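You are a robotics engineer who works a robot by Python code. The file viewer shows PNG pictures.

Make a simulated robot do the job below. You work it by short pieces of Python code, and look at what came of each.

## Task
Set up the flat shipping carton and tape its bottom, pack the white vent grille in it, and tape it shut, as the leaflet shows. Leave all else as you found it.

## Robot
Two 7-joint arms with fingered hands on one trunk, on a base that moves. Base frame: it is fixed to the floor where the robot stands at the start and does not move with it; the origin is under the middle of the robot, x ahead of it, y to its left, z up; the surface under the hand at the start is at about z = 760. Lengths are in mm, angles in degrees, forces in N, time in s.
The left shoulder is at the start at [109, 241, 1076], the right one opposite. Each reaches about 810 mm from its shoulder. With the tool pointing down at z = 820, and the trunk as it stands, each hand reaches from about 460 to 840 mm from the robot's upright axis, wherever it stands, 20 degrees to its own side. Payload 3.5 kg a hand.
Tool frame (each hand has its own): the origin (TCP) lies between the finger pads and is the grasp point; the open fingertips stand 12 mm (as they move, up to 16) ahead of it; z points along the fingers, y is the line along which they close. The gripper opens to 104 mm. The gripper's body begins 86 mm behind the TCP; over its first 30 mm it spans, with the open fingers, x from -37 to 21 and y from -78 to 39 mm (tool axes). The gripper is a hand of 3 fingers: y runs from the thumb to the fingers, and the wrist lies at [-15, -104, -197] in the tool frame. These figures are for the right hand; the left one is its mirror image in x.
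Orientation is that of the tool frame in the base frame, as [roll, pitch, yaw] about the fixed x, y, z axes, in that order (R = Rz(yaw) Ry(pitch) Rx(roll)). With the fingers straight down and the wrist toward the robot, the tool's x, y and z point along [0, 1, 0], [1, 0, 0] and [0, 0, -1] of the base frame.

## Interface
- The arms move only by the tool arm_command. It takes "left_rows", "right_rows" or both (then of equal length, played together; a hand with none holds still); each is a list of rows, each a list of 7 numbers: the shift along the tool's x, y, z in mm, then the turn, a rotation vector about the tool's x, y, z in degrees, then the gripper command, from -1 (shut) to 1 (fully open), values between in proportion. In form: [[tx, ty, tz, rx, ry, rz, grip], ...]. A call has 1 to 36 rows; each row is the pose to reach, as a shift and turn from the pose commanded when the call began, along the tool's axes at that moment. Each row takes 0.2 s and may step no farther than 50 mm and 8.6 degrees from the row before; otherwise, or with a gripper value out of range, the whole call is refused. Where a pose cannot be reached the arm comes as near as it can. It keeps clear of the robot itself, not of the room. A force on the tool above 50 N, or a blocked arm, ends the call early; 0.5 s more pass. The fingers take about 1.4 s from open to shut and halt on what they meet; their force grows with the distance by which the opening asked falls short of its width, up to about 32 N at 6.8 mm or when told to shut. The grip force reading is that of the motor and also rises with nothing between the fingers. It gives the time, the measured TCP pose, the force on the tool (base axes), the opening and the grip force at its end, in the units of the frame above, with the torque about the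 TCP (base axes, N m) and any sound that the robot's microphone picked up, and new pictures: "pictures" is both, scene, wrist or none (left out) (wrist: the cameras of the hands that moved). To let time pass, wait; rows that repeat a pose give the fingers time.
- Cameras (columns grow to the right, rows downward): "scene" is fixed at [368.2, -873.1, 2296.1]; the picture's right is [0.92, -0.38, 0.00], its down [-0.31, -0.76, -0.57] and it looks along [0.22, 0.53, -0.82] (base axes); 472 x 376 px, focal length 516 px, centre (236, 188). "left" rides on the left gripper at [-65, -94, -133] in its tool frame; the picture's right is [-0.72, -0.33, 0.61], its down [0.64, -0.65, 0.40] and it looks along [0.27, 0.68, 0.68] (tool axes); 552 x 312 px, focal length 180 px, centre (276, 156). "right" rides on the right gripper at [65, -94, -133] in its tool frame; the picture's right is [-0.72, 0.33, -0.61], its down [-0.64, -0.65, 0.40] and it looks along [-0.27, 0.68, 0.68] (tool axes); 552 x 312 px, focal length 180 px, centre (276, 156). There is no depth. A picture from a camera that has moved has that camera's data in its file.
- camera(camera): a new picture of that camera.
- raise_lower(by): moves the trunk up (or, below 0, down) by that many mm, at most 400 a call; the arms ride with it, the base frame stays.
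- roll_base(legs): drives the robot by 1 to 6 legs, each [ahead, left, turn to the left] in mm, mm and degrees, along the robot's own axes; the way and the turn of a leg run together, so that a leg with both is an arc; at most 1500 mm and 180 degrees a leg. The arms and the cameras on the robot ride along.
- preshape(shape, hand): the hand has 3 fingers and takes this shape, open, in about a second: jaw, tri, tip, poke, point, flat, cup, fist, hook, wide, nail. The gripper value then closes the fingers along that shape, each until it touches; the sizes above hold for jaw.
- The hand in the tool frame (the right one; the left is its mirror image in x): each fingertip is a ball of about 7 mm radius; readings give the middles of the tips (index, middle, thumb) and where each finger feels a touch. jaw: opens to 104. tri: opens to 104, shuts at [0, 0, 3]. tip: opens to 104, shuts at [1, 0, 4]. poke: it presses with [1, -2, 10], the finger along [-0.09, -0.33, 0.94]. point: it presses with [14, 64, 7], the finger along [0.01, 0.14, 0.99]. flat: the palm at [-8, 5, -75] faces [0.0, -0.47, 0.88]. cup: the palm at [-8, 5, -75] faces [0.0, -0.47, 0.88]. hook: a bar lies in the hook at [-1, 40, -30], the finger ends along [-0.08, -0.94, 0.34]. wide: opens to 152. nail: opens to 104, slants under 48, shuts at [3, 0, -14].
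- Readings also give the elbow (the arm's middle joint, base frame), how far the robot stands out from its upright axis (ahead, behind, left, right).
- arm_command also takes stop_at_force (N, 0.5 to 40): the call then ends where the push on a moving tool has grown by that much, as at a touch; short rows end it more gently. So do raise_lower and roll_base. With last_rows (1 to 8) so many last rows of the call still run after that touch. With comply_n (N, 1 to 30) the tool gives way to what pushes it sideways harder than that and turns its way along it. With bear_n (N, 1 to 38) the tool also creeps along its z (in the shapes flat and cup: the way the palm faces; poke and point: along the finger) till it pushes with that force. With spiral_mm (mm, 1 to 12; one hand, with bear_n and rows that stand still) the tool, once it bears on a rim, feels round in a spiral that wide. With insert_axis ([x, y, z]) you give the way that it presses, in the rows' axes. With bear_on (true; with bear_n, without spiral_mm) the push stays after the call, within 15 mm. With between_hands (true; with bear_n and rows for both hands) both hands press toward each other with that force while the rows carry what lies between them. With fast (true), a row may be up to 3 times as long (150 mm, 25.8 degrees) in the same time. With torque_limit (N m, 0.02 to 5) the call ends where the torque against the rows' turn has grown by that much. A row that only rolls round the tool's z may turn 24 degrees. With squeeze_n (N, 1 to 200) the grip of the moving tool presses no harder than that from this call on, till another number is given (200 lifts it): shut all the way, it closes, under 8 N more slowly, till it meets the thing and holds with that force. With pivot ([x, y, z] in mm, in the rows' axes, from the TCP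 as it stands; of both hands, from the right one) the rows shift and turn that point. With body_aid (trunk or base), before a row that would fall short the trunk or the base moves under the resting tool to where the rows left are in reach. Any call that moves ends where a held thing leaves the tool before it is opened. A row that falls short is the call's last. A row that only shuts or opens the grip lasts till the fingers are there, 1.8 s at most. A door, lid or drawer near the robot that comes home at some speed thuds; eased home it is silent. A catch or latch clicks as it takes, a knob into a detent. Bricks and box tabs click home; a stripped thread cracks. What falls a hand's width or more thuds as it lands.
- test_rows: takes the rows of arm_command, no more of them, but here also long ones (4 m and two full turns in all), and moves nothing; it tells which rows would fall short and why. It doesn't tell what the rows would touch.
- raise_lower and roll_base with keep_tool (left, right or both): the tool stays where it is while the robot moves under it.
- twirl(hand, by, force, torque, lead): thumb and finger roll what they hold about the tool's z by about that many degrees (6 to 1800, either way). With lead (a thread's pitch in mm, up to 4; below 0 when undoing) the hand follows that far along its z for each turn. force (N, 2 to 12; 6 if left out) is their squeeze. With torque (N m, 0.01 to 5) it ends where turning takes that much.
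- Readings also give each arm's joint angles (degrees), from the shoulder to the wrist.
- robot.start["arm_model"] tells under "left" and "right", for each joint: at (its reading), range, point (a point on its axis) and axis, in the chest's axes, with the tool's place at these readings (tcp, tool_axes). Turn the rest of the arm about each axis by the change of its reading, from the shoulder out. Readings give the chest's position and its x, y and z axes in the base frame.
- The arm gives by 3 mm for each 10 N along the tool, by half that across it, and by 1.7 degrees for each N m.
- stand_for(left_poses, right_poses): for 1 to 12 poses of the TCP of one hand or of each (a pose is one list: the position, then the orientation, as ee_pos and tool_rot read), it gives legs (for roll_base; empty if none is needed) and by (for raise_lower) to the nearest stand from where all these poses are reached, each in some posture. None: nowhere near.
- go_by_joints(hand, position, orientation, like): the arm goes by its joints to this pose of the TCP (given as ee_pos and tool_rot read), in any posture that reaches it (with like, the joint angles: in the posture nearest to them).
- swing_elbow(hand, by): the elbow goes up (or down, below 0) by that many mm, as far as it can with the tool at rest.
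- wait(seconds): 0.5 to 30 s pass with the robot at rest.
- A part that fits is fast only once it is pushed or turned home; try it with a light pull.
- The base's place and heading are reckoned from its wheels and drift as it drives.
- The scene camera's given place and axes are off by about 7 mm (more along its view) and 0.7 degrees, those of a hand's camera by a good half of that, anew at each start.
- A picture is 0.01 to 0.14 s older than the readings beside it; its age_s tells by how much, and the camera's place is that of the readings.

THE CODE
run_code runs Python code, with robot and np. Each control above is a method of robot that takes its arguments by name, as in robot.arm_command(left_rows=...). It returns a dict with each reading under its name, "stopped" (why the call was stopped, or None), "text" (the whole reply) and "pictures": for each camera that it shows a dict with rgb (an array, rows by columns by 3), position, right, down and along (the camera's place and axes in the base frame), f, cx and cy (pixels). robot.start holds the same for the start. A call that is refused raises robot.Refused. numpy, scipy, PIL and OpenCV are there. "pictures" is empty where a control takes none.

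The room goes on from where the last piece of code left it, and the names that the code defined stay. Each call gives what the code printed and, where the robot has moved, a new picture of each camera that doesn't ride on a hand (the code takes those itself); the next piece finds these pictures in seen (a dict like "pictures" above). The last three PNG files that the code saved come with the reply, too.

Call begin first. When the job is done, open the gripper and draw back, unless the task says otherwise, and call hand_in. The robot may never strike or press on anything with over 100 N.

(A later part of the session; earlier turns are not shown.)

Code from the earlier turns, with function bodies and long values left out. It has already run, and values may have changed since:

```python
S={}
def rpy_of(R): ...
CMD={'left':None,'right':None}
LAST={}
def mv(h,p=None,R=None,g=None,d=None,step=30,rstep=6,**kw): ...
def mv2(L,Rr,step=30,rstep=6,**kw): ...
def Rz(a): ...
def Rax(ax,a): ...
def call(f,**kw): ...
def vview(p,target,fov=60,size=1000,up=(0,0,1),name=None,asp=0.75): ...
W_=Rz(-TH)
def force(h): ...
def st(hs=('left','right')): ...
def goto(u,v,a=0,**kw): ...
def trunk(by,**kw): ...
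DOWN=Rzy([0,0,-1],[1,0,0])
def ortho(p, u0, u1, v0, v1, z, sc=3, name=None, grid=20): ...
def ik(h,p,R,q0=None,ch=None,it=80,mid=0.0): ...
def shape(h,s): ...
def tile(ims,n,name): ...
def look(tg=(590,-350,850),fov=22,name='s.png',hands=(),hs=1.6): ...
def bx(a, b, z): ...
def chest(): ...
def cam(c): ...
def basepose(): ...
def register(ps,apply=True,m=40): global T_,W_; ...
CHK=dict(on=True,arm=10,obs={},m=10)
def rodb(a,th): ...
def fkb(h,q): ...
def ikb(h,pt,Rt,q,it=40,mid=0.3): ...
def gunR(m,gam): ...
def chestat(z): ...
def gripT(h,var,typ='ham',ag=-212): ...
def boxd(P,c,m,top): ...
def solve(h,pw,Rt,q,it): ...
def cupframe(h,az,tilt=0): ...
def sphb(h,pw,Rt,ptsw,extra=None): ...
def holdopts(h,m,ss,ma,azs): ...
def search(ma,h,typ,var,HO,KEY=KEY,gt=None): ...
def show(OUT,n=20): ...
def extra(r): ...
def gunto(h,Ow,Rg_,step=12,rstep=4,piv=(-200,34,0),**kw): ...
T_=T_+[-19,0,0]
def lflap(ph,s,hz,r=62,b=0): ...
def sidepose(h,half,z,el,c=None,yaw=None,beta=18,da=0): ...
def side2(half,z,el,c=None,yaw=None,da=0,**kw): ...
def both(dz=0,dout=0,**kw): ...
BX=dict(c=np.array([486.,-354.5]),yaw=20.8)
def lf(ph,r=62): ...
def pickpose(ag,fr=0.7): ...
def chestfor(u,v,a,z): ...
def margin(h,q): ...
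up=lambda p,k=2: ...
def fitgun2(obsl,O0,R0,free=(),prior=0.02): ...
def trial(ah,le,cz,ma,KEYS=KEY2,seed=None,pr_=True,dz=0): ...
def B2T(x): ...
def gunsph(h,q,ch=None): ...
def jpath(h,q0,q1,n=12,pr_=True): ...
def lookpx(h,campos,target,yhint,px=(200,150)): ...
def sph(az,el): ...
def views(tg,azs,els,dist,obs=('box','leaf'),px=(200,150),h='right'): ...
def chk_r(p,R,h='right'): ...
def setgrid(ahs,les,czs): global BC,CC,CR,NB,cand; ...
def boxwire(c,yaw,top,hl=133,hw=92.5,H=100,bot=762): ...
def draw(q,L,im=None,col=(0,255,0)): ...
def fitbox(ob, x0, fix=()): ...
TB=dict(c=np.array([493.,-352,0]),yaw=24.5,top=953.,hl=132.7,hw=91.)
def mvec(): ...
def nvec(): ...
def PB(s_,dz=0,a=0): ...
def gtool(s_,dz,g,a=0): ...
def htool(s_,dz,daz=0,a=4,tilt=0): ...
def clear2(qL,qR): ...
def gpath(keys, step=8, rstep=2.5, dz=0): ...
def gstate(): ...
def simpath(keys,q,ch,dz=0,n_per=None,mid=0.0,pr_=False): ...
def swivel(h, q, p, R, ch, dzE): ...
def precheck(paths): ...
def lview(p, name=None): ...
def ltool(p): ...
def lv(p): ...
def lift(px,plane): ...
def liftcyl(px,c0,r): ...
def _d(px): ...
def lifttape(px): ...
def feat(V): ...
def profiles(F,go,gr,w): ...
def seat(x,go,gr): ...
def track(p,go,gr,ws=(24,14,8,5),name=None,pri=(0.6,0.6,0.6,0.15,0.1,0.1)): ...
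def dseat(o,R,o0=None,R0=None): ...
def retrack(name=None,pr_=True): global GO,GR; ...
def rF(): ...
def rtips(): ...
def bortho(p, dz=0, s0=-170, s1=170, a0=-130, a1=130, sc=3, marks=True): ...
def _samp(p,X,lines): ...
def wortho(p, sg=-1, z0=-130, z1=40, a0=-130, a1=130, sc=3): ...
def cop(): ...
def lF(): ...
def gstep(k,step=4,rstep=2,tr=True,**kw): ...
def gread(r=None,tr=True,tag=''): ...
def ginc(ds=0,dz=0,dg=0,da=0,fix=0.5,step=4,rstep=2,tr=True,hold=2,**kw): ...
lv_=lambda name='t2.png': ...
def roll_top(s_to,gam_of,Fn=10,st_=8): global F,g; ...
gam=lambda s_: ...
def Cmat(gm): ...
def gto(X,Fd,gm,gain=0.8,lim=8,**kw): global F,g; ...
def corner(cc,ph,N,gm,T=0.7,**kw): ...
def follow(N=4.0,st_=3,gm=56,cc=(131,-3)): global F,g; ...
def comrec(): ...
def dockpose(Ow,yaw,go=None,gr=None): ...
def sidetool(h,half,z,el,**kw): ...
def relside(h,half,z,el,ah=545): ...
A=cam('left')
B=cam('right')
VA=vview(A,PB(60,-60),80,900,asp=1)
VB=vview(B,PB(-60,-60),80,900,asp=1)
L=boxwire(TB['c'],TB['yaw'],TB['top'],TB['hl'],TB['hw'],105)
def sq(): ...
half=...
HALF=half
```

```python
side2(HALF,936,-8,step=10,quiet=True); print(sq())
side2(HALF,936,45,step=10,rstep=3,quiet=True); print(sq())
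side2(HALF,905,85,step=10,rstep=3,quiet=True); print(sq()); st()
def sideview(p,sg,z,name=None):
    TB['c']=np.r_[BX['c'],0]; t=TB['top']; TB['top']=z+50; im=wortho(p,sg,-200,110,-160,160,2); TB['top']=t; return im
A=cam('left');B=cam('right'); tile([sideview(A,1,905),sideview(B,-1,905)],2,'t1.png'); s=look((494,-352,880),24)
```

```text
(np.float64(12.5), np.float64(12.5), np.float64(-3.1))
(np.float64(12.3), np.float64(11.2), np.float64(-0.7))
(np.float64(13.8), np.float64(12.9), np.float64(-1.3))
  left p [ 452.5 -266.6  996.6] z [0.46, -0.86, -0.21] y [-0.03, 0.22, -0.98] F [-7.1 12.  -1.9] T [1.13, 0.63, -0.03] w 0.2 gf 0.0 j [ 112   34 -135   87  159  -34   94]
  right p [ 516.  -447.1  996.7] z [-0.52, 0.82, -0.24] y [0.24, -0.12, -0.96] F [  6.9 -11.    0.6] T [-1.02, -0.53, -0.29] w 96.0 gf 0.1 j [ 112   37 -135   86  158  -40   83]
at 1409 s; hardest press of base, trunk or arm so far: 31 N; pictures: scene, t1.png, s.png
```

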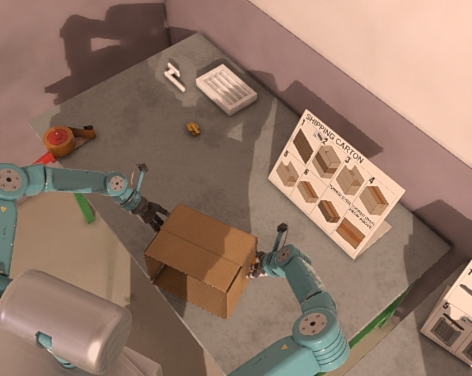

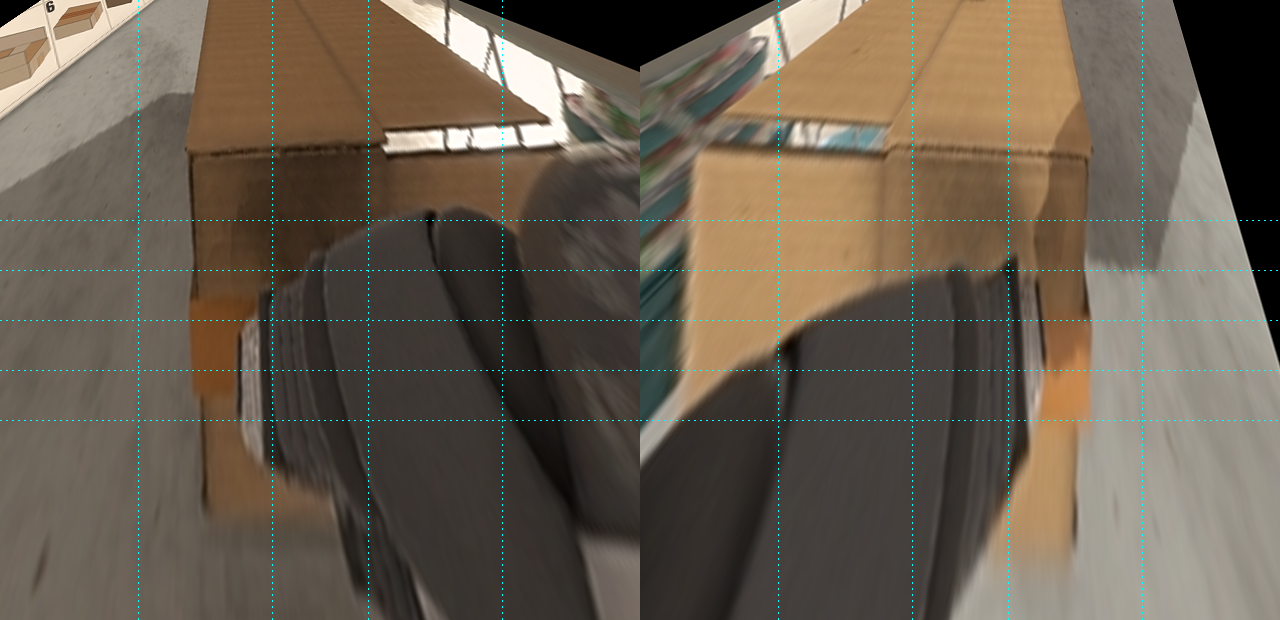

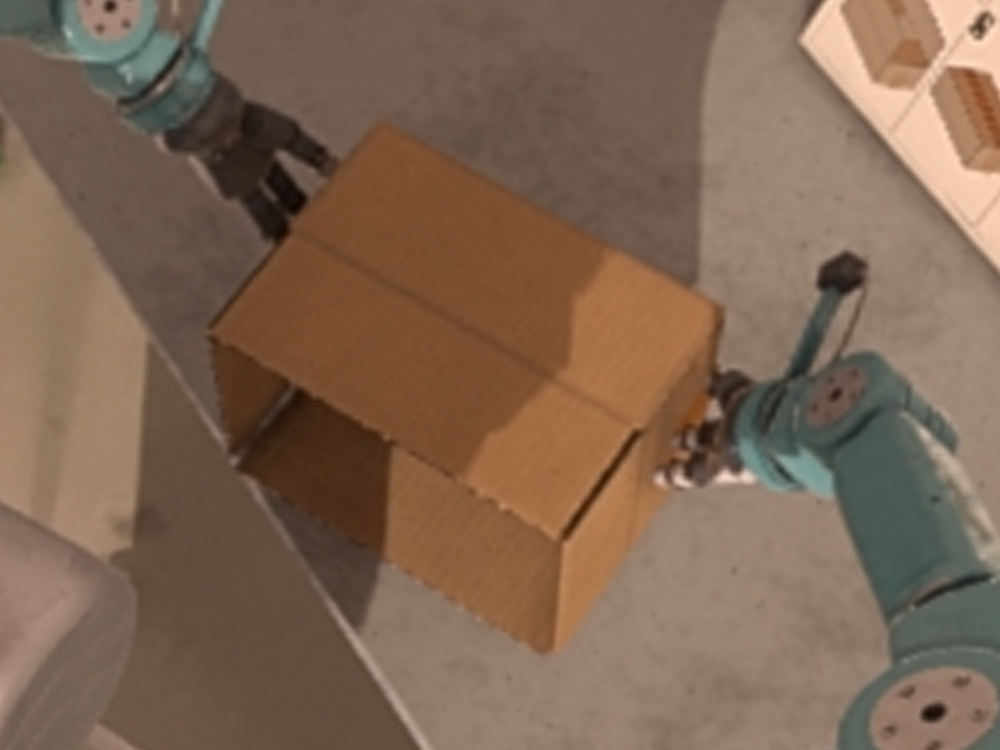

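```python
side2(HALF,872,84,da=25,step=8,quiet=True); print(sq())
for z in (864,859,855,852,849):
    side2(HALF,z,84,da=25,step=3,quiet=True,stop_at_force=8); f=sq(); print(z,f)
    if f[2]>1.5: break
ZS=z
for half in (133,140,175): side2(half,ZS,84,da=25,step=5,quiet=True)
side2(175,865,40,da=25,quiet=True); side2(175,855,-5,da=25); 
A=cam('left');B=cam('right'); s=look((494,-352,880),24)
def lying(da):
    f=lambda a,b,z: bx(a+da,b,z); L=[]
    for a in(66,-36,-125): L.append([f(a,-133,762),f(a,133,762),f(a,133,944),f(a,-133,944),f(a,-133,762)])
    for b in(-133,133):
        for z in(762,944): L.append([f(66,b,z),f(-125,b,z)])
    return L
VA=vview(A,bx(0,60,850),85,900,asp=1); VB=vview(B,bx(0,-60,850),85,900,asp=1); tile([draw(VA,lying(25)),draw(VB,lying(25))],2,'t1.png')
```

```text
(np.float64(12.7), np.float64(13.1), np.float64(-2.0))
864 (np.float64(12.4), np.float64(12.3), np.float64(-1.8))
859 (np.float64(12.2), np.float64(12.9), np.float64(-1.8))
855 (np.float64(11.6), np.float64(11.6), np.float64(0.3))
852 (np.float64(12.6), np.float64(13.4), np.float64(7.6))
  left p [ 375.6 -256.7  849.8] z [0.57, -0.82, 0.06] y [0.82, 0.57, 0.06] F [0.2 0.4 0.7] T [-0.01, 0.01, 0.06] w 0.2 gf 0.0 j [ 39  40 -89  69  55  51  89]
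  right p [ 489.5 -504.6  835.1] z [-0.23, 0.96, -0.15] y [0.95, 0.25, 0.17] F [ 0.   0.6 -0.2] T [-0.01, 0.01, 0.0] w 0.0 gf 0.1 j [  50   44 -108   75   73   53   68]
at 1424 s; hardest press of base, trunk or arm so far: 31 N; pictures: scene, s.png, t1.png
```

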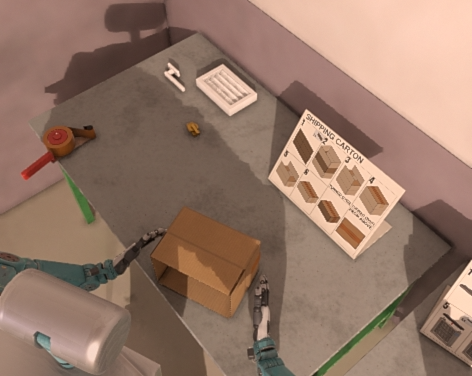

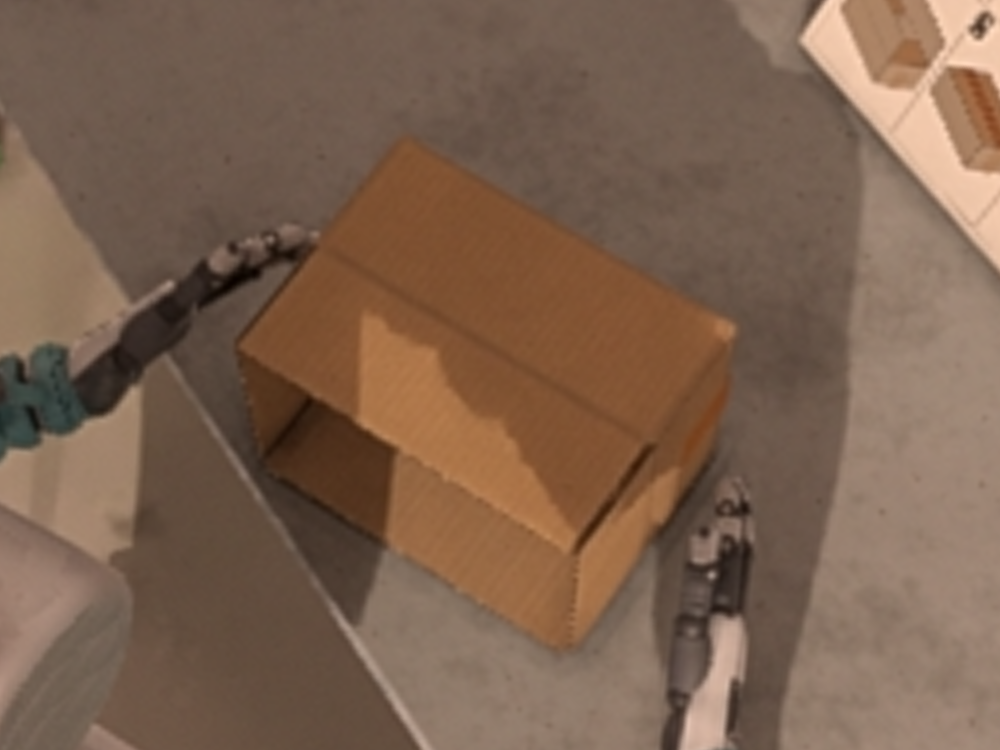

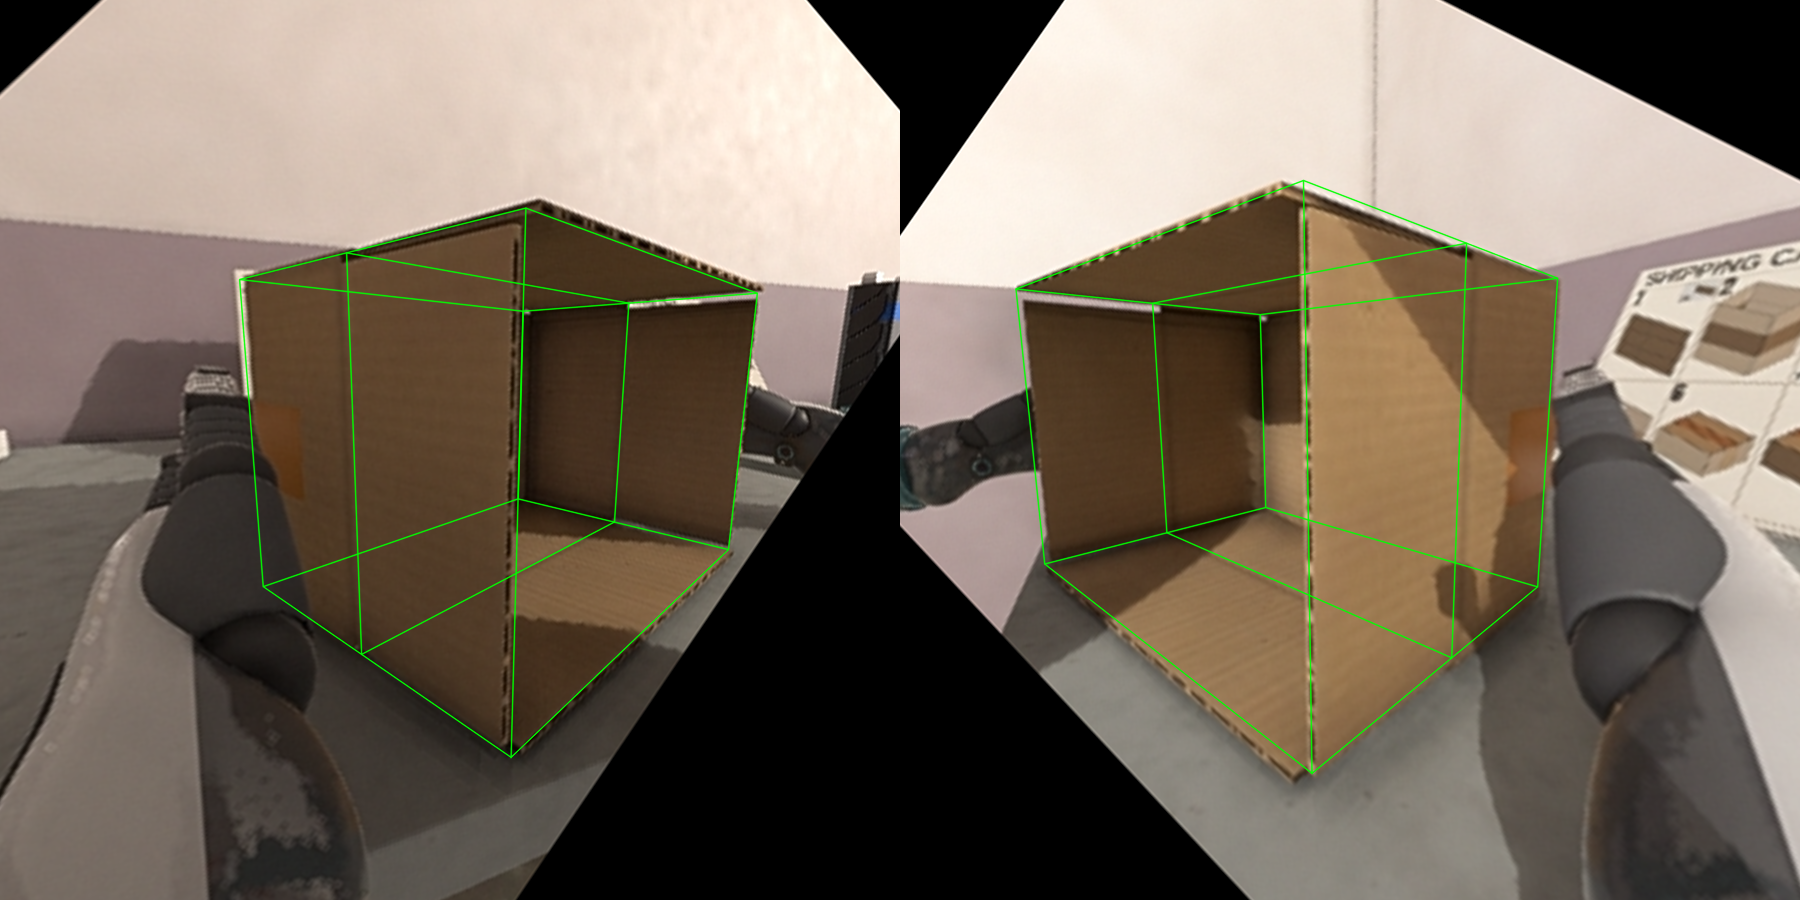

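```python
side2(145,854,-5,da=29,step=6,quiet=True,stop_at_force=6)
for half in (138,133,130,127):
    side2(half,854,-5,da=29,step=3,quiet=True,stop_at_force=12); f=sq(); print(half,f)
    if min(f[:2])>7.5: break
HALF=half
side2(HALF,895,-5,da=25,step=10,quiet=True); print(sq())
side2(HALF,895,45,da=15,step=10,rstep=3,quiet=True); print(sq())
side2(HALF,870,86,da=5,step=10,rstep=3,quiet=True); print(sq()); st()
A=cam('left');B=cam('right'); tile([sideview(A,1,870),sideview(B,-1,870)],2,'t1.png'); s=look((494,-352,880),24)
```

```text
138 (np.float64(1.5), np.float64(1.3), np.float64(0.0))
133 (np.float64(4.3), np.float64(5.2), np.float64(0.8))
130 (np.float64(7.7), np.float64(7.6), np.float64(1.4))
(np.float64(10.3), np.float64(9.9), np.float64(-1.9))
(np.float64(9.5), np.float64(8.2), np.float64(-1.5))
(np.float64(10.0), np.float64(10.1), np.float64(-1.3))
  left p [ 458.1 -263.3  960.8] z [0.46, -0.87, -0.2] y [-0.04, 0.21, -0.98] F [-4.2  9.1 -1. ] T [0.9, 0.48, -0.04] w 0.2 gf 0.0 j [ 104   34 -131   81  157  -35   92]
  right p [ 523.4 -445.9  962.6] z [-0.53, 0.82, -0.23] y [0.22, -0.12, -0.97] F [ 4.8 -8.9 -0.3] T [-0.84, -0.41, -0.22] w 0.0 gf 0.0 j [ 103   36 -129   80  154  -42   82]
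at 1439 s; hardest press of base, trunk or arm so far: 31 N; pictures: scene, t1.png, s.png
```

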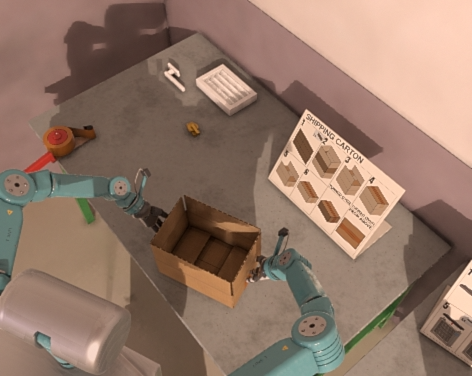

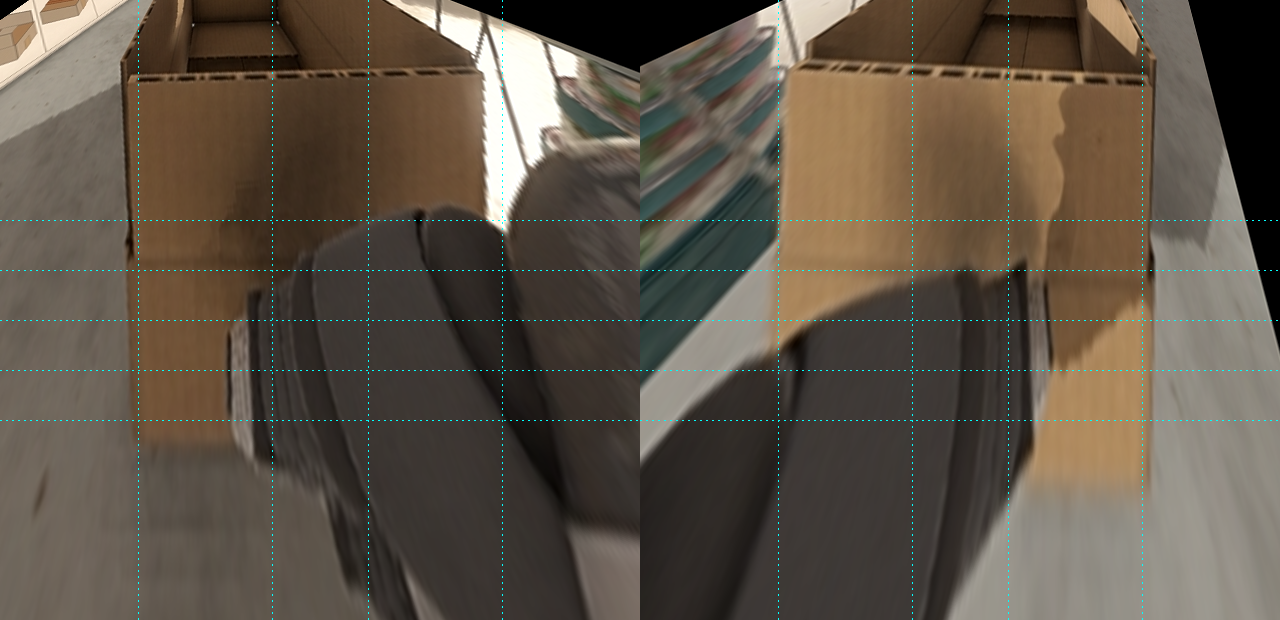

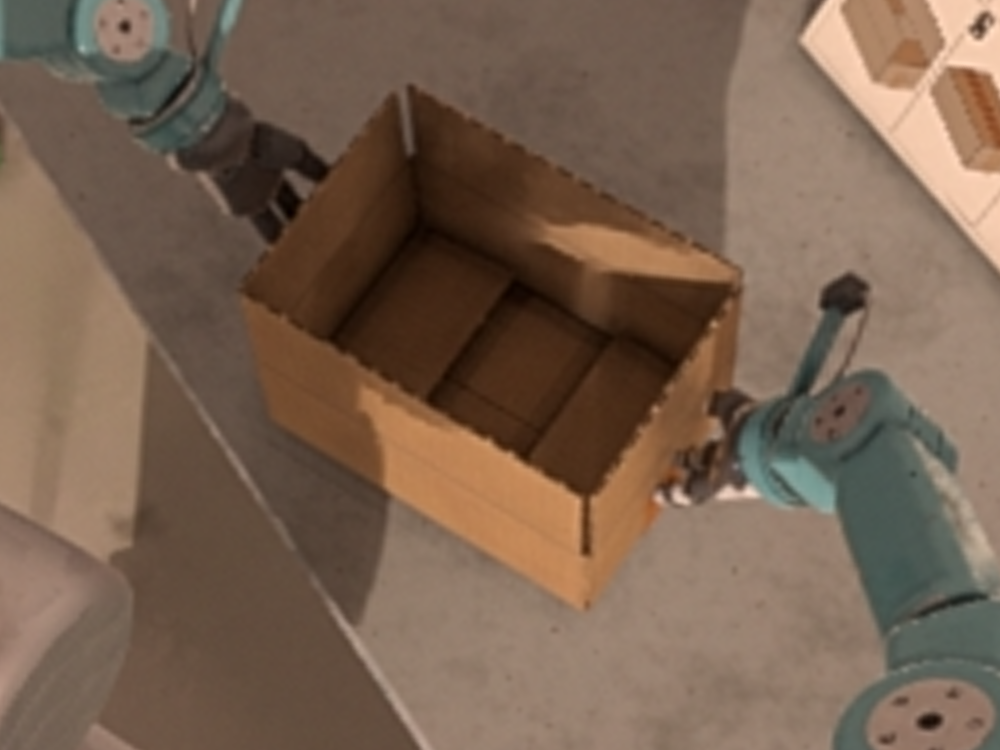

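```python
side2(HALF,842,85,da=0,step=8,quiet=True); print(sq())
for z in (835,831,828,825,822):
    side2(HALF,z,85,da=0,step=3,quiet=True,stop_at_force=8); f=sq(); print(z,f)
    if f[2]>1.0: break
for half in (135,142,185): side2(half,z,85,step=5,quiet=True)
side2(215,900,50,quiet=True); side2(215,1040,25)
A=cam('left');B=cam('right'); s=look((494,-352,880),24)
TB.update(c=np.array([496,-352,0.]),top=864.)
L=boxwire(TB['c'],TB['yaw'],952,TB['hl'],TB['hw'],88)
VA=vview(A,bx(0,0,860),75,900,asp=1); VB=vview(B,bx(0,0,860),75,900,asp=1); tile([draw(VA,L),draw(VB,L)],2,'t1.png')
```

```text
(np.float64(10.0), np.float64(11.2), np.float64(-1.6))
835 (np.float64(9.7), np.float64(10.1), np.float64(-1.6))
831 (np.float64(11.6), np.float64(10.6), np.float64(-3.2))
828 (np.float64(10.1), np.float64(9.5), np.float64(-0.9))
825 (np.float64(9.9), np.float64(10.1), np.float64(-1.8))
822 (np.float64(10.0), np.float64(9.7), np.float64(0.0))
  left p [ 345.5 -227.  1083.9] z [0.57, -0.82, -0.04] y [0.73, 0.52, -0.44] F [-0.2  0.4 -0.4] T [-0.0, 0.02, 0.0] w 0.2 gf 0.1 j [ 112   76 -133  127  118    9   70]
  right p [ 486.  -550.1 1069.9] z [-0.31, 0.92, -0.22] y [0.91, 0.22, -0.34] F [ 0.4  0.1 -0.2] T [0.01, 0.01, -0.02] w 0.1 gf 0.1 j [  93   83 -109  128   56   -6  119]
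at 1454 s; hardest press of base, trunk or arm so far: 31 N; pictures: scene, s.png, t1.png
```

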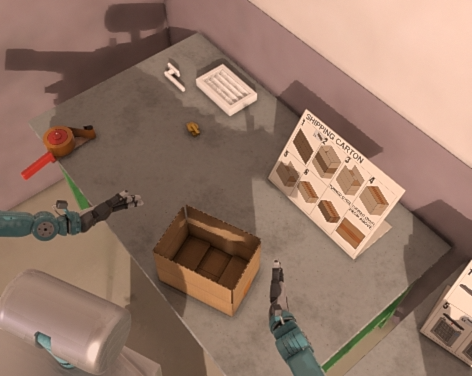

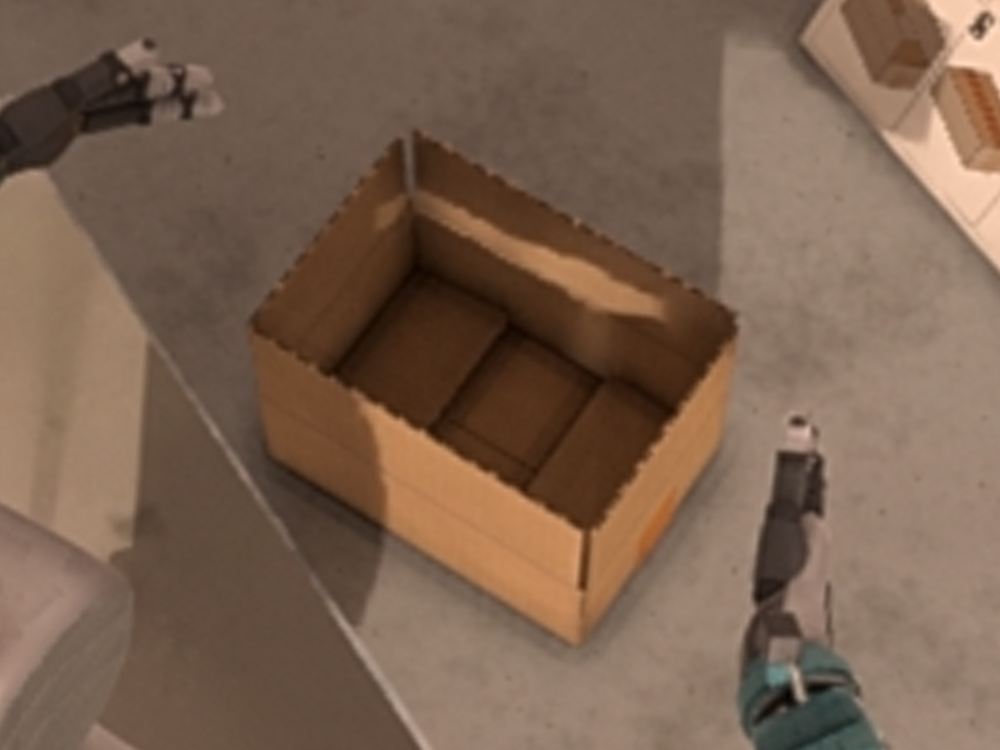

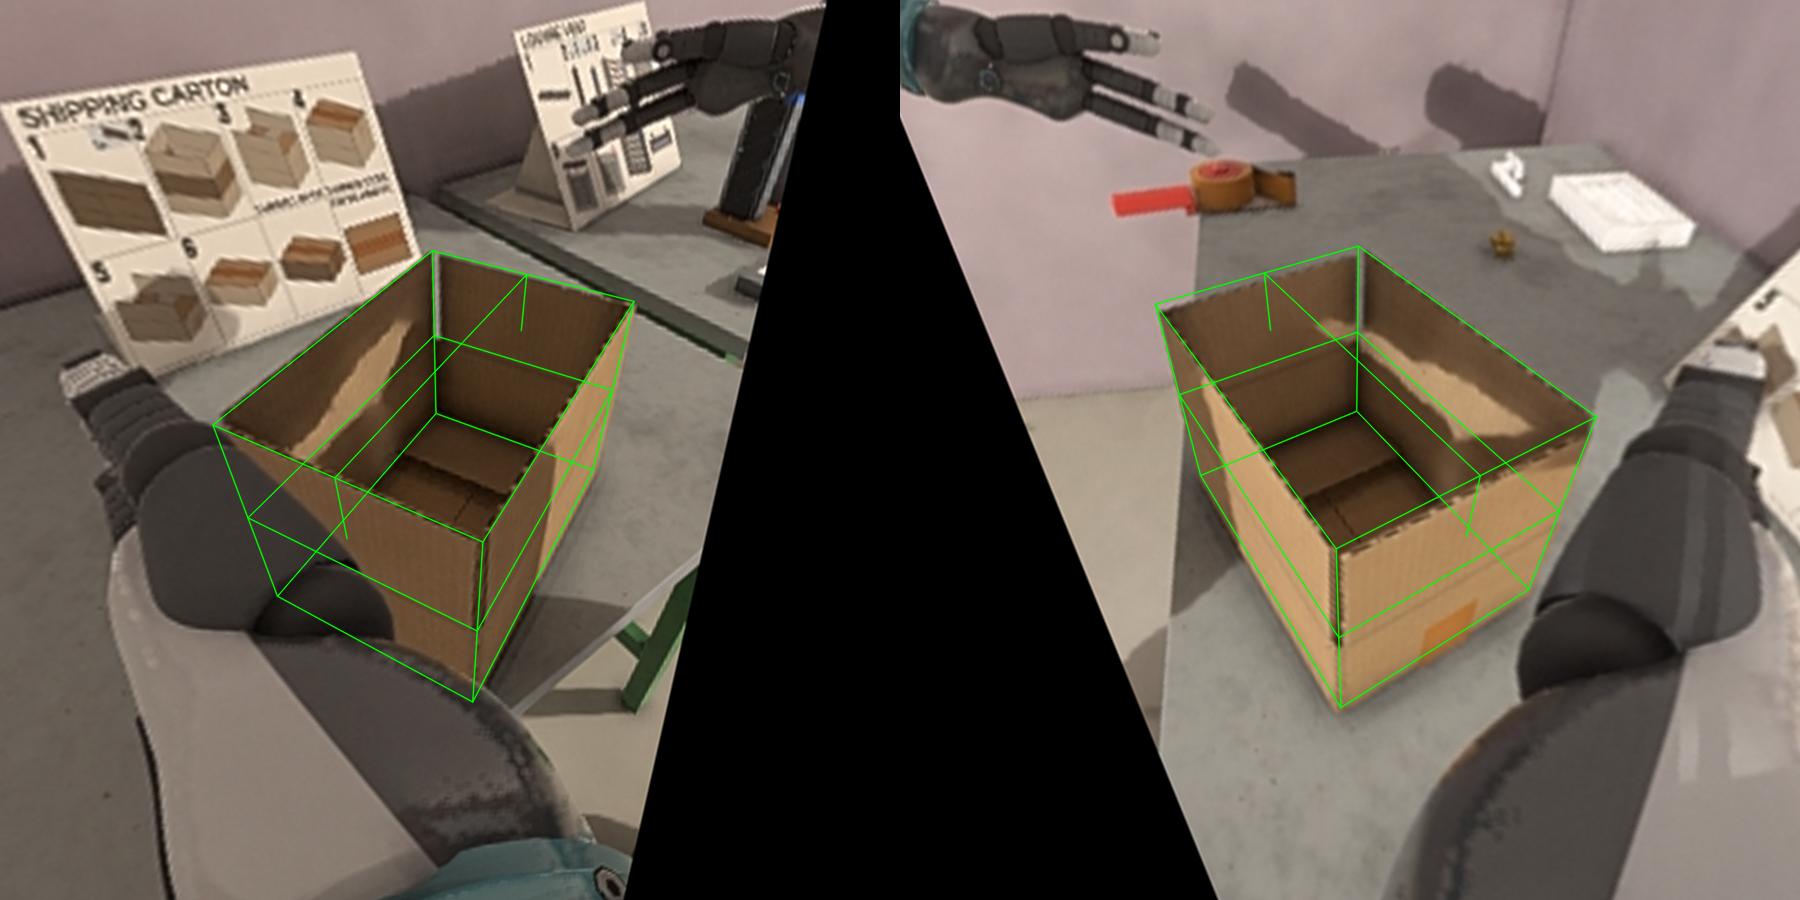

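```python
CHK['obs']['box']=([350,-520,762],[640,-185,960])
s=cam('scene'); ortho(s,880,1180,100,520,795,3,'t1.png')
print(DOWN)
out=[]
for hd in (-10,-25,-40):
  for bv in (0,80,160):
    for cz in (920,980,1040,1100):
        ch=chestfor(55,bv,hd,cz); r_=[]
        for tilt in (0,20):
            R=Rax([0,1,0],-tilt)@DOWN; q=np.array([70,30,0,60,60,-80,20.]); mm=99
            for z in (900,785):
                q,e1,e2_=ik('left',[1045,270,z],R,q,ch,it=40,mid=0.3); mm=min(mm,margin('left',q)-e1-e2_)
            r_.append(round(mm))
        out.append((r_,hd,bv,cz,np.round(q)))
for o in sorted(out,key=lambda o:-o[0][0])[:10]: print(o)
print()
for o in sorted(out,key=lambda o:-o[0][1])[:6]: print(o)
```

```text
[[-0.  1.  0.]
 [ 1.  0.  0.]
 [ 0.  0. -1.]]
([-21, 40], -40, 160, 920, array([ 83.,  58., -14.,  53.,  31., -57.,  15.]))
([-34, 38], -40, 160, 980, array([ 78.,  52., -13.,  43.,  27., -48.,  14.]))
([-44, 27], -40, 80, 980, array([ 79.,  56.,  -7.,  34.,  36., -44.,  -3.]))
([-53, 1], -40, 80, 1040, array([ 79.,  53., -27.,  20.,  51., -30.,  -4.]))
([-53, 8], -40, 160, 1040, array([ 87.,  43., -15.,  11.,  26., -28.,   2.]))
([-58, 10], -25, 80, 920, array([103.,  37., -23.,  29.,  29., -48.,   3.]))
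([-58, 11], -25, 160, 920, array([104.,  31., -29.,  32.,  23., -50.,  15.]))
([-59, 29], -40, 80, 920, array([ 82.,  62.,  -8.,  45.,  38., -54.,   2.]))
([-63, -13], -40, 0, 980, array([ 87.,  61.,  -7.,  19.,  47., -41., -23.]))
([-75, -7], -25, 0, 920, array([116.,  39., -23.,   4.,  39., -39., -20.]))

([-21, 40], -40, 160, 920, array([ 83.,  58., -14.,  53.,  31., -57.,  15.]))
([-34, 38], -40, 160, 980, array([ 78.,  52., -13.,  43.,  27., -48.,  14.]))
([-59, 29], -40, 80, 920, array([ 82.,  62.,  -8.,  45.,  38., -54.,   2.]))
([-44, 27], -40, 80, 980, array([ 79.,  56.,  -7.,  34.,  36., -44.,  -3.]))
([-58, 11], -25, 160, 920, array([104.,  31., -29.,  32.,  23., -50.,  15.]))
([-58, 10], -25, 80, 920, array([103.,  37., -23.,  29.,  29., -48.,   3.]))
at 1454 s; hardest press of base, trunk or arm so far: 31 N; pictures: t1.png
```

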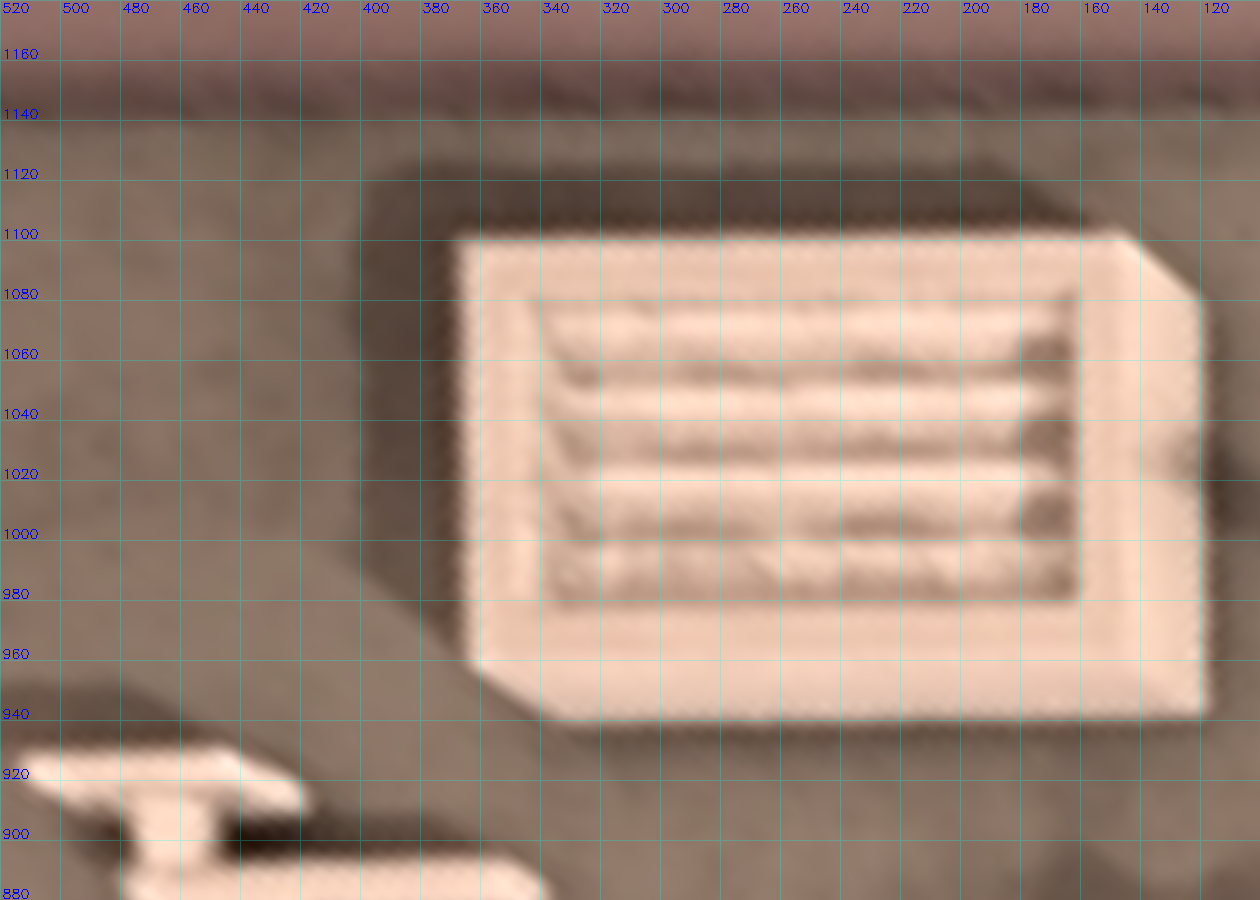

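```python
goto(-150,-640,24.5)
b=basepose(); Rd=Rz(b[2])@DOWN
for h,sg,lk in(('left',1,[45,50,-10,105,70,-85,15]),('right',-1,[30,55,0,125,60,-95,25])):
    p=B2T([470 if h=='left' else 400,sg*270,1080]); q,e1,e2_=ik(h,p,Rd,np.array(lk,float),mid=0.3); print(h,np.round(q),e1,e2_,np.round(S[h+'_joint angles']))
call('swing_elbow',hand='left',by=-250); call('swing_elbow',hand='right',by=-250); st()
```

```text
base [-153.8 -639.3   24.2]
left [ 70.  63. -51. 126.  59. -88.  54.] 0.028515284260965074 0.004408238502162419 [ 112.   76. -133.  127.  118.    9.   70.]
right [ 67.  71. -47. 142.  62. -91.  63.] 0.0867967895453385 0.012063427287306219 [  93.   83. -109.  128.   55.   -6.  120.]
   >> left hand out of reach, approached as far as the arm can: row 1
   >> right hand out of reach, approached as far as the arm can: row 1
  left p [ 193.7 -301.5 1083.9] z [0.56, -0.83, -0.04] y [0.74, 0.51, -0.44] F [ 0.6 -0.   0. ] T [0.01, -0.01, -0.03] w 0.2 gf 0.0 j [  96   79 -114  128  150    5   37]
  right p [ 327.3 -629.2 1068. ] z [-0.3, 0.93, -0.22] y [0.92, 0.21, -0.34] F [0.4 0.4 0.4] T [-0.01, 0.01, 0.0] w 0.1 gf 0.1 j [  5  52   1 129  76 -47  82]
at 1460 s; hardest press of base, trunk or arm so far: 31 N; pictures: scene
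```

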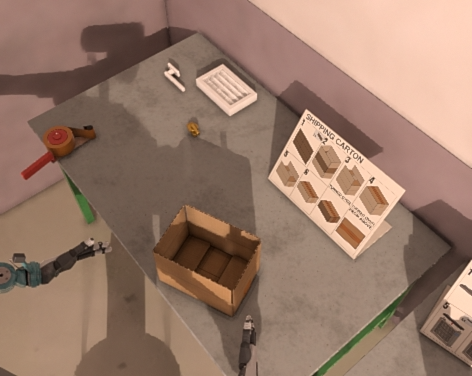

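```python
def gbj(h,p,R,like):
    r=call('go_by_joints',hand=h,position=(W_.T@(np.array(p,float)-T_)).tolist(),orientation=list(map(float,rpy_of(W_.T@R))),like=list(map(float,like))); CMD[h]=None; st([h]); return r
shape('left','jaw'); shape('right','jaw')
Rl=Rz(b[2])@Rax([0,1,0],-20)@DOWN
gbj('left',B2T([520,270,1080]),Rl,[45,45,-10,115,65,-85,25])
mv('right',B2T([450,-290,1080]),Rl)
print(S['left_elbow'],S['right_elbow'],S['stands out'])
```

```text
left p [ 207.7 -178.6 1080. ] z [0.31, 0.14, -0.94] y [0.86, 0.38, 0.34] F [-0.3  1.1  0.7] T [-0.01, 0.02, 0.01] w 95.0 gf 0.1 j [ 51  59 -36 129  35 -78  52]
Traceback (most recent call last):
  File "code3", line 49, in path
    return play({h:interp(p0,R0,G[h],wps,step,rstep)},**kw)
  File "code67", line 20, in play
    if check and CHK['on']: precheck(paths)
                            ~~~~~~~~^^^^^^^
  File "code149", line 3, in precheck
    _precheck0(paths)
    ~~~~~~~~~~^^^^^^^
  File "code86", line 10, in precheck
    if e1>8 or e2>4: raise Stop(f'{h} unreachable {e1:.0f} {e2:.0f} row {i}/{n} {q[h]}')
                     ^^^^^^^^^^^^^^^^^^^^^^^^^^^^^^^^^^^^^^^^^^^^^^^^^^^^^^^^^^^^^^^^^^^
Stop: right unreachable 9 1 row 14/15 [ 33.4  68.  -19.  142.   38.5 -79.   55.2]
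at 1465 s; hardest press of base, trunk or arm so far: 31 N; pictures: scene
```

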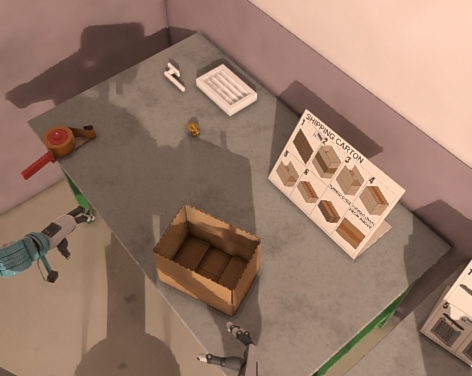

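```python
mv('right',B2T([520,-330,1080]),Rl,quiet=True); mv('right',B2T([400,-520,1080]),Rz(-35)@Rl)
goto(-130,60,-35); goto(35,90,-35); st()
print(S['stands out'],S['left_elbow'],chest()[0])
s=look((400,150,900),45,hands=('left',))
```

```text
right p [ 427.3 -948.1 1082.3] z [0.34, -0.06, -0.94] y [0.92, -0.17, 0.34] F [-0.4  0.3 -0.1] T [0.01, -0.03, -0.05] w 102.9 gf 0.0 j [ 33 119 -44 135  32 -51 100]
base [-129.4   71.9  -37.4]
base [ 39.7  90.8 -34.9]
  left p [ 622.3   13.9 1079. ] z [0.28, -0.2, -0.94] y [0.77, -0.55, 0.34] F [ 0.4  0.5 -0.6] T [0.02, 0.04, -0.01] w 95.0 gf 0.1 j [ 50  58 -34 129  34 -79  51]
  right p [  72.6 -562.4 1079.6] z [0.12, -0.32, -0.94] y [0.32, -0.88, 0.34] F [-1.1  0.4  1.1] T [0.03, 0.01, 0.02] w 102.9 gf 0.1 j [ 33 119 -44 135  32 -52 100]
[590.0, 240.0, 565.0, 586.0] [378.8, 486.3, 1119.7] [  71.8   68.6 1232. ]
at 1483 s; hardest press of base, trunk or arm so far: 31 N; pictures: scene, s.png, h.png
```

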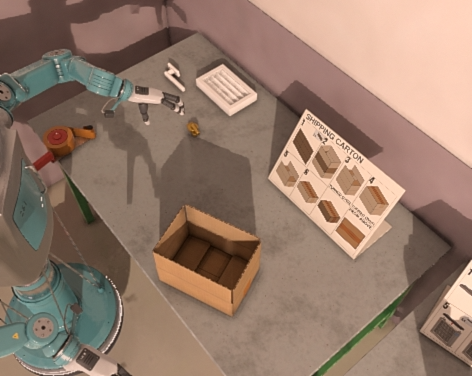

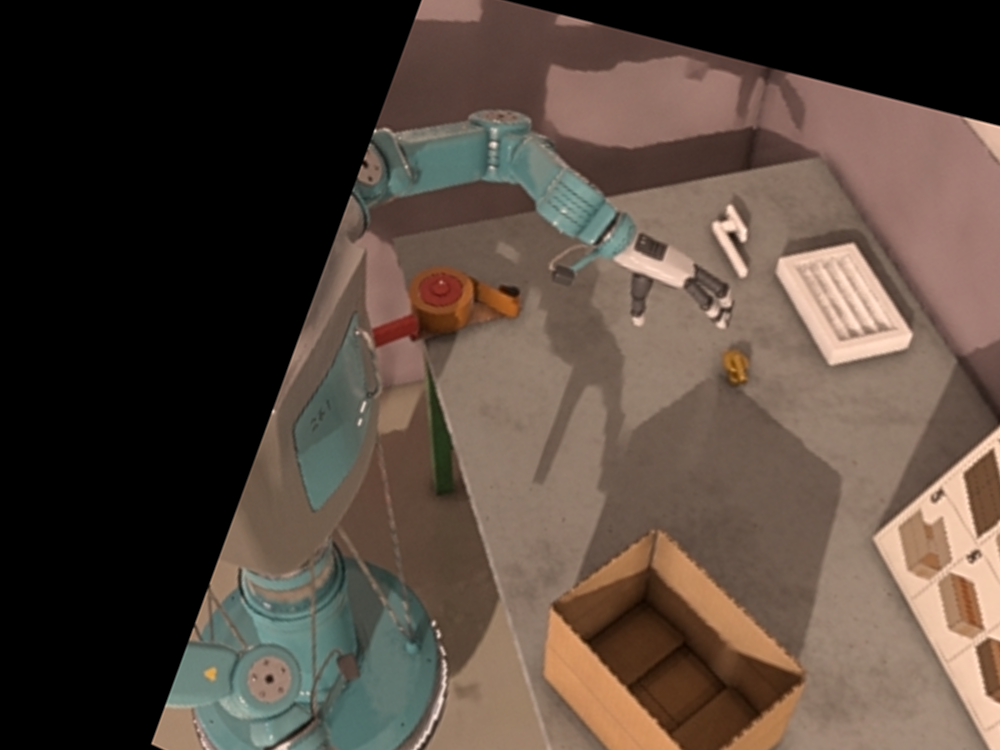

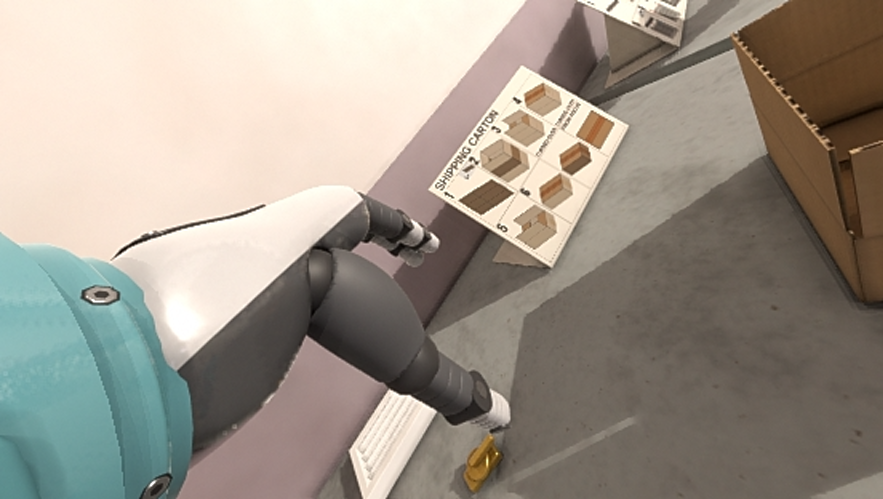

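```python
register([LAST['left']],m=60,apply=False)
R20=Rax([0,1,0],-25)@DOWN
mv('left',[780,200,1020],R20)
trunk(-130,keep_tool='left'); st(['left']); print(S['stands out'],S['left_elbow'])
mv('left',[880,230,960],R20)
trunk(-100,keep_tool='left'); st(); print(S['stands out'],S['left_elbow'],np.round(chest()[1],2))
s=look((500,200,850),40,hands=('left',))
```

```text
register n [66] shift [-2.26, 0.1, 2.58] sd [1.24, 2.45, 0.15] med px 0.14
  left p [ 780.7  199.4 1019.7] z [0.42, 0.01, -0.91] y [0.91, -0.0, 0.42] F [0.1 0.2 0.2] T [0.01, -0.03, 0.01] w 95.0 gf 0.1 j [ 31  72 -28 108  17 -67  71]
chest [ 114.1   45.6 1101.2] [-195.0, 559.0]
  left p [ 779.7  200.2 1022.5] z [0.42, 0.01, -0.91] y [0.91, -0.01, 0.42] F [-0.1  0.8 -0.5] T [0.0, -0.02, 0.01] w 95.0 gf 0.2 j [ 46  84 -17 118  37 -78  64]
[602.0, 240.0, 606.0, 574.0] [351.7, 551.1, 1077.9]
  left p [880.2 229.9 956.2] z [0.42, -0.01, -0.91] y [0.91, 0.0, 0.42] F [ 0.3  0.3 -0.5] T [-0.01, -0.01, -0.01] w 95.0 gf 0.1 j [ 48  72 -21  92  31 -60  51]
   >> the right hand was carried 11.0 mm aside
chest [ 147.5   20.  1003.3] [-95.0, 659.0]
  left p [880.1 229.9 956.6] z [0.42, -0.01, -0.91] y [0.91, 0.0, 0.42] F [0.6 0.2 0.2] T [0.01, 0.02, 0.02] w 95.0 gf 0.1 j [ 60  79 -14  99  42 -72  44]
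  right p [  80.2 -568.6  834. ] z [0.08, -0.29, -0.95] y [0.33, -0.89, 0.3] F [-0.7 -0.6  0.4] T [-0.01, 0.02, -0.01] w 102.9 gf 0.0 j [ 66 128 -65 144  30 -48  96]
[668.0, 240.0, 650.0, 572.0] [404.7, 522.8, 967.4] [[ 0.8  0.6  0.3]
 [-0.5  0.8 -0.2]
 [-0.3  0.   0.9]]
at 1495 s; hardest press of base, trunk or arm so far: 31 N; pictures: scene, s.png, h.png
```

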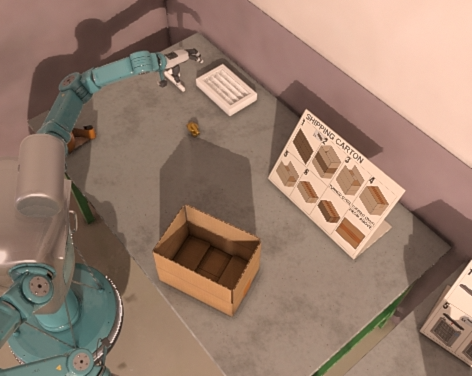

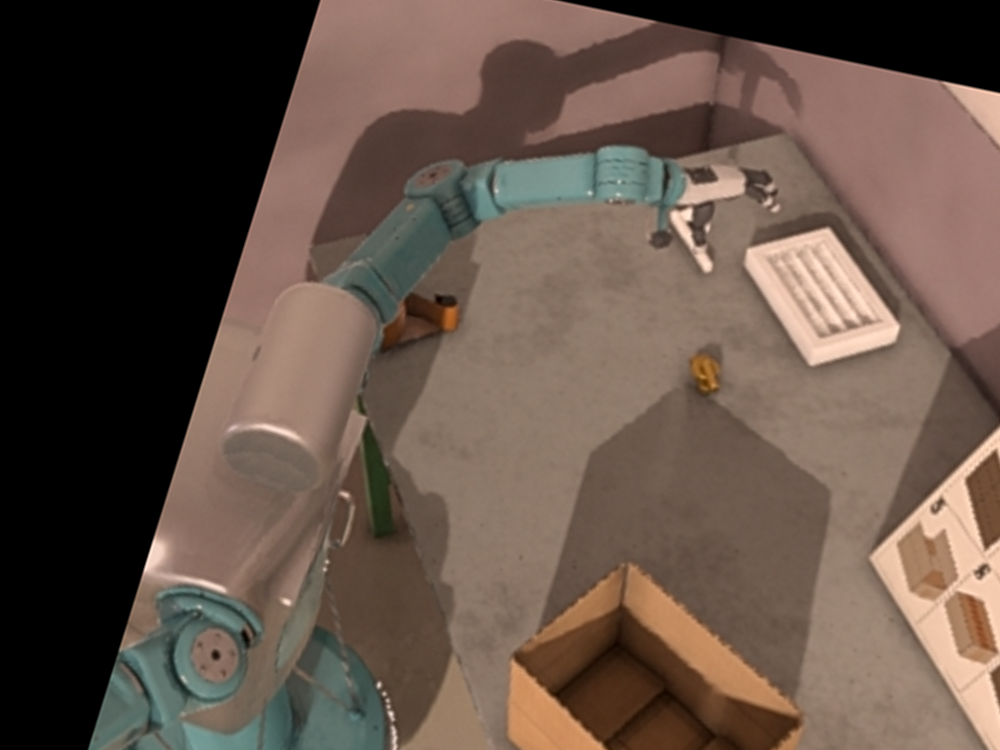

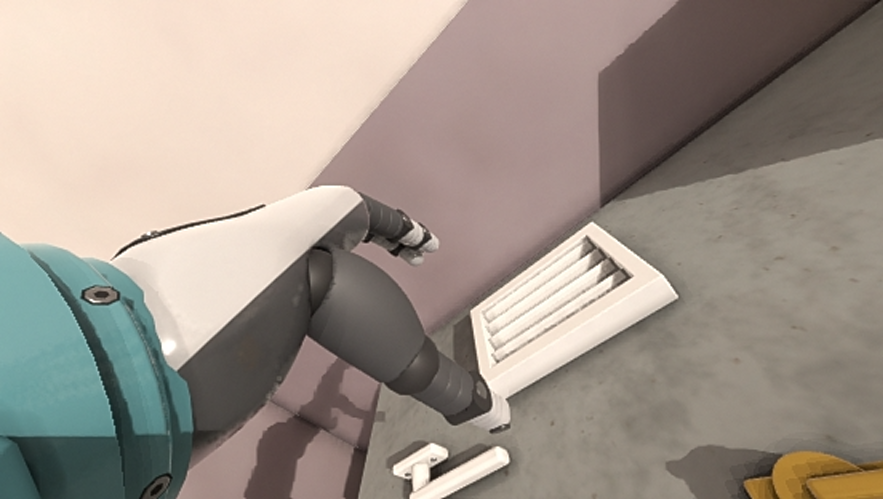

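```python
mv('left',[860,130,960],Rz(-35)@R20,quiet=True); A=cam('left'); register([A],m=60)
R10=Rax([0,1,0],-8)@DOWN
for p in ([985,300,860],[1000,290,850]): print(ik('left',p,R10)[1:])
mv('left',[930,290,860],Rax([0,1,0],-20)@DOWN); A=cam('left')
mv('left',[985,300,850],R10); B=cam('left')
VA=vview(A,(1030,255,790),70,1000); VB=vview(B,(1030,255,790),75,1000)
tile([VA['rgb'],VB['rgb']],2,'t1.png'); ortho(B,940,1130,120,400,795,4,'t2.png');
```

```text
register n [52] shift [-2.08, 3.92, 2.34] sd [1.7, 4.1, 0.25] med px 0.53
(0.007744515703627932, 0.0008811245985078323)
(7.190655058090793, 0.5048555063908334)
  left p [928.3 289.7 859.4] z [0.33, -0.0, -0.94] y [0.94, -0.0, 0.33] F [-0.2  0.6  0.5] T [0.01, -0.0, 0.02] w 95.0 gf 0.2 j [ 60  70 -17  79  42 -59  31]
  left p [983.2 301.3 849.7] z [0.13, -0.0, -0.99] y [0.99, 0.0, 0.13] F [0.1 0.6 0.3] T [-0.02, 0.0, 0.01] w 95.0 gf 0.1 j [ 97  50 -27  30  38 -61   0]
at 1501 s; hardest press of base, trunk or arm so far: 31 N; pictures: scene, t1.png, t2.png
```

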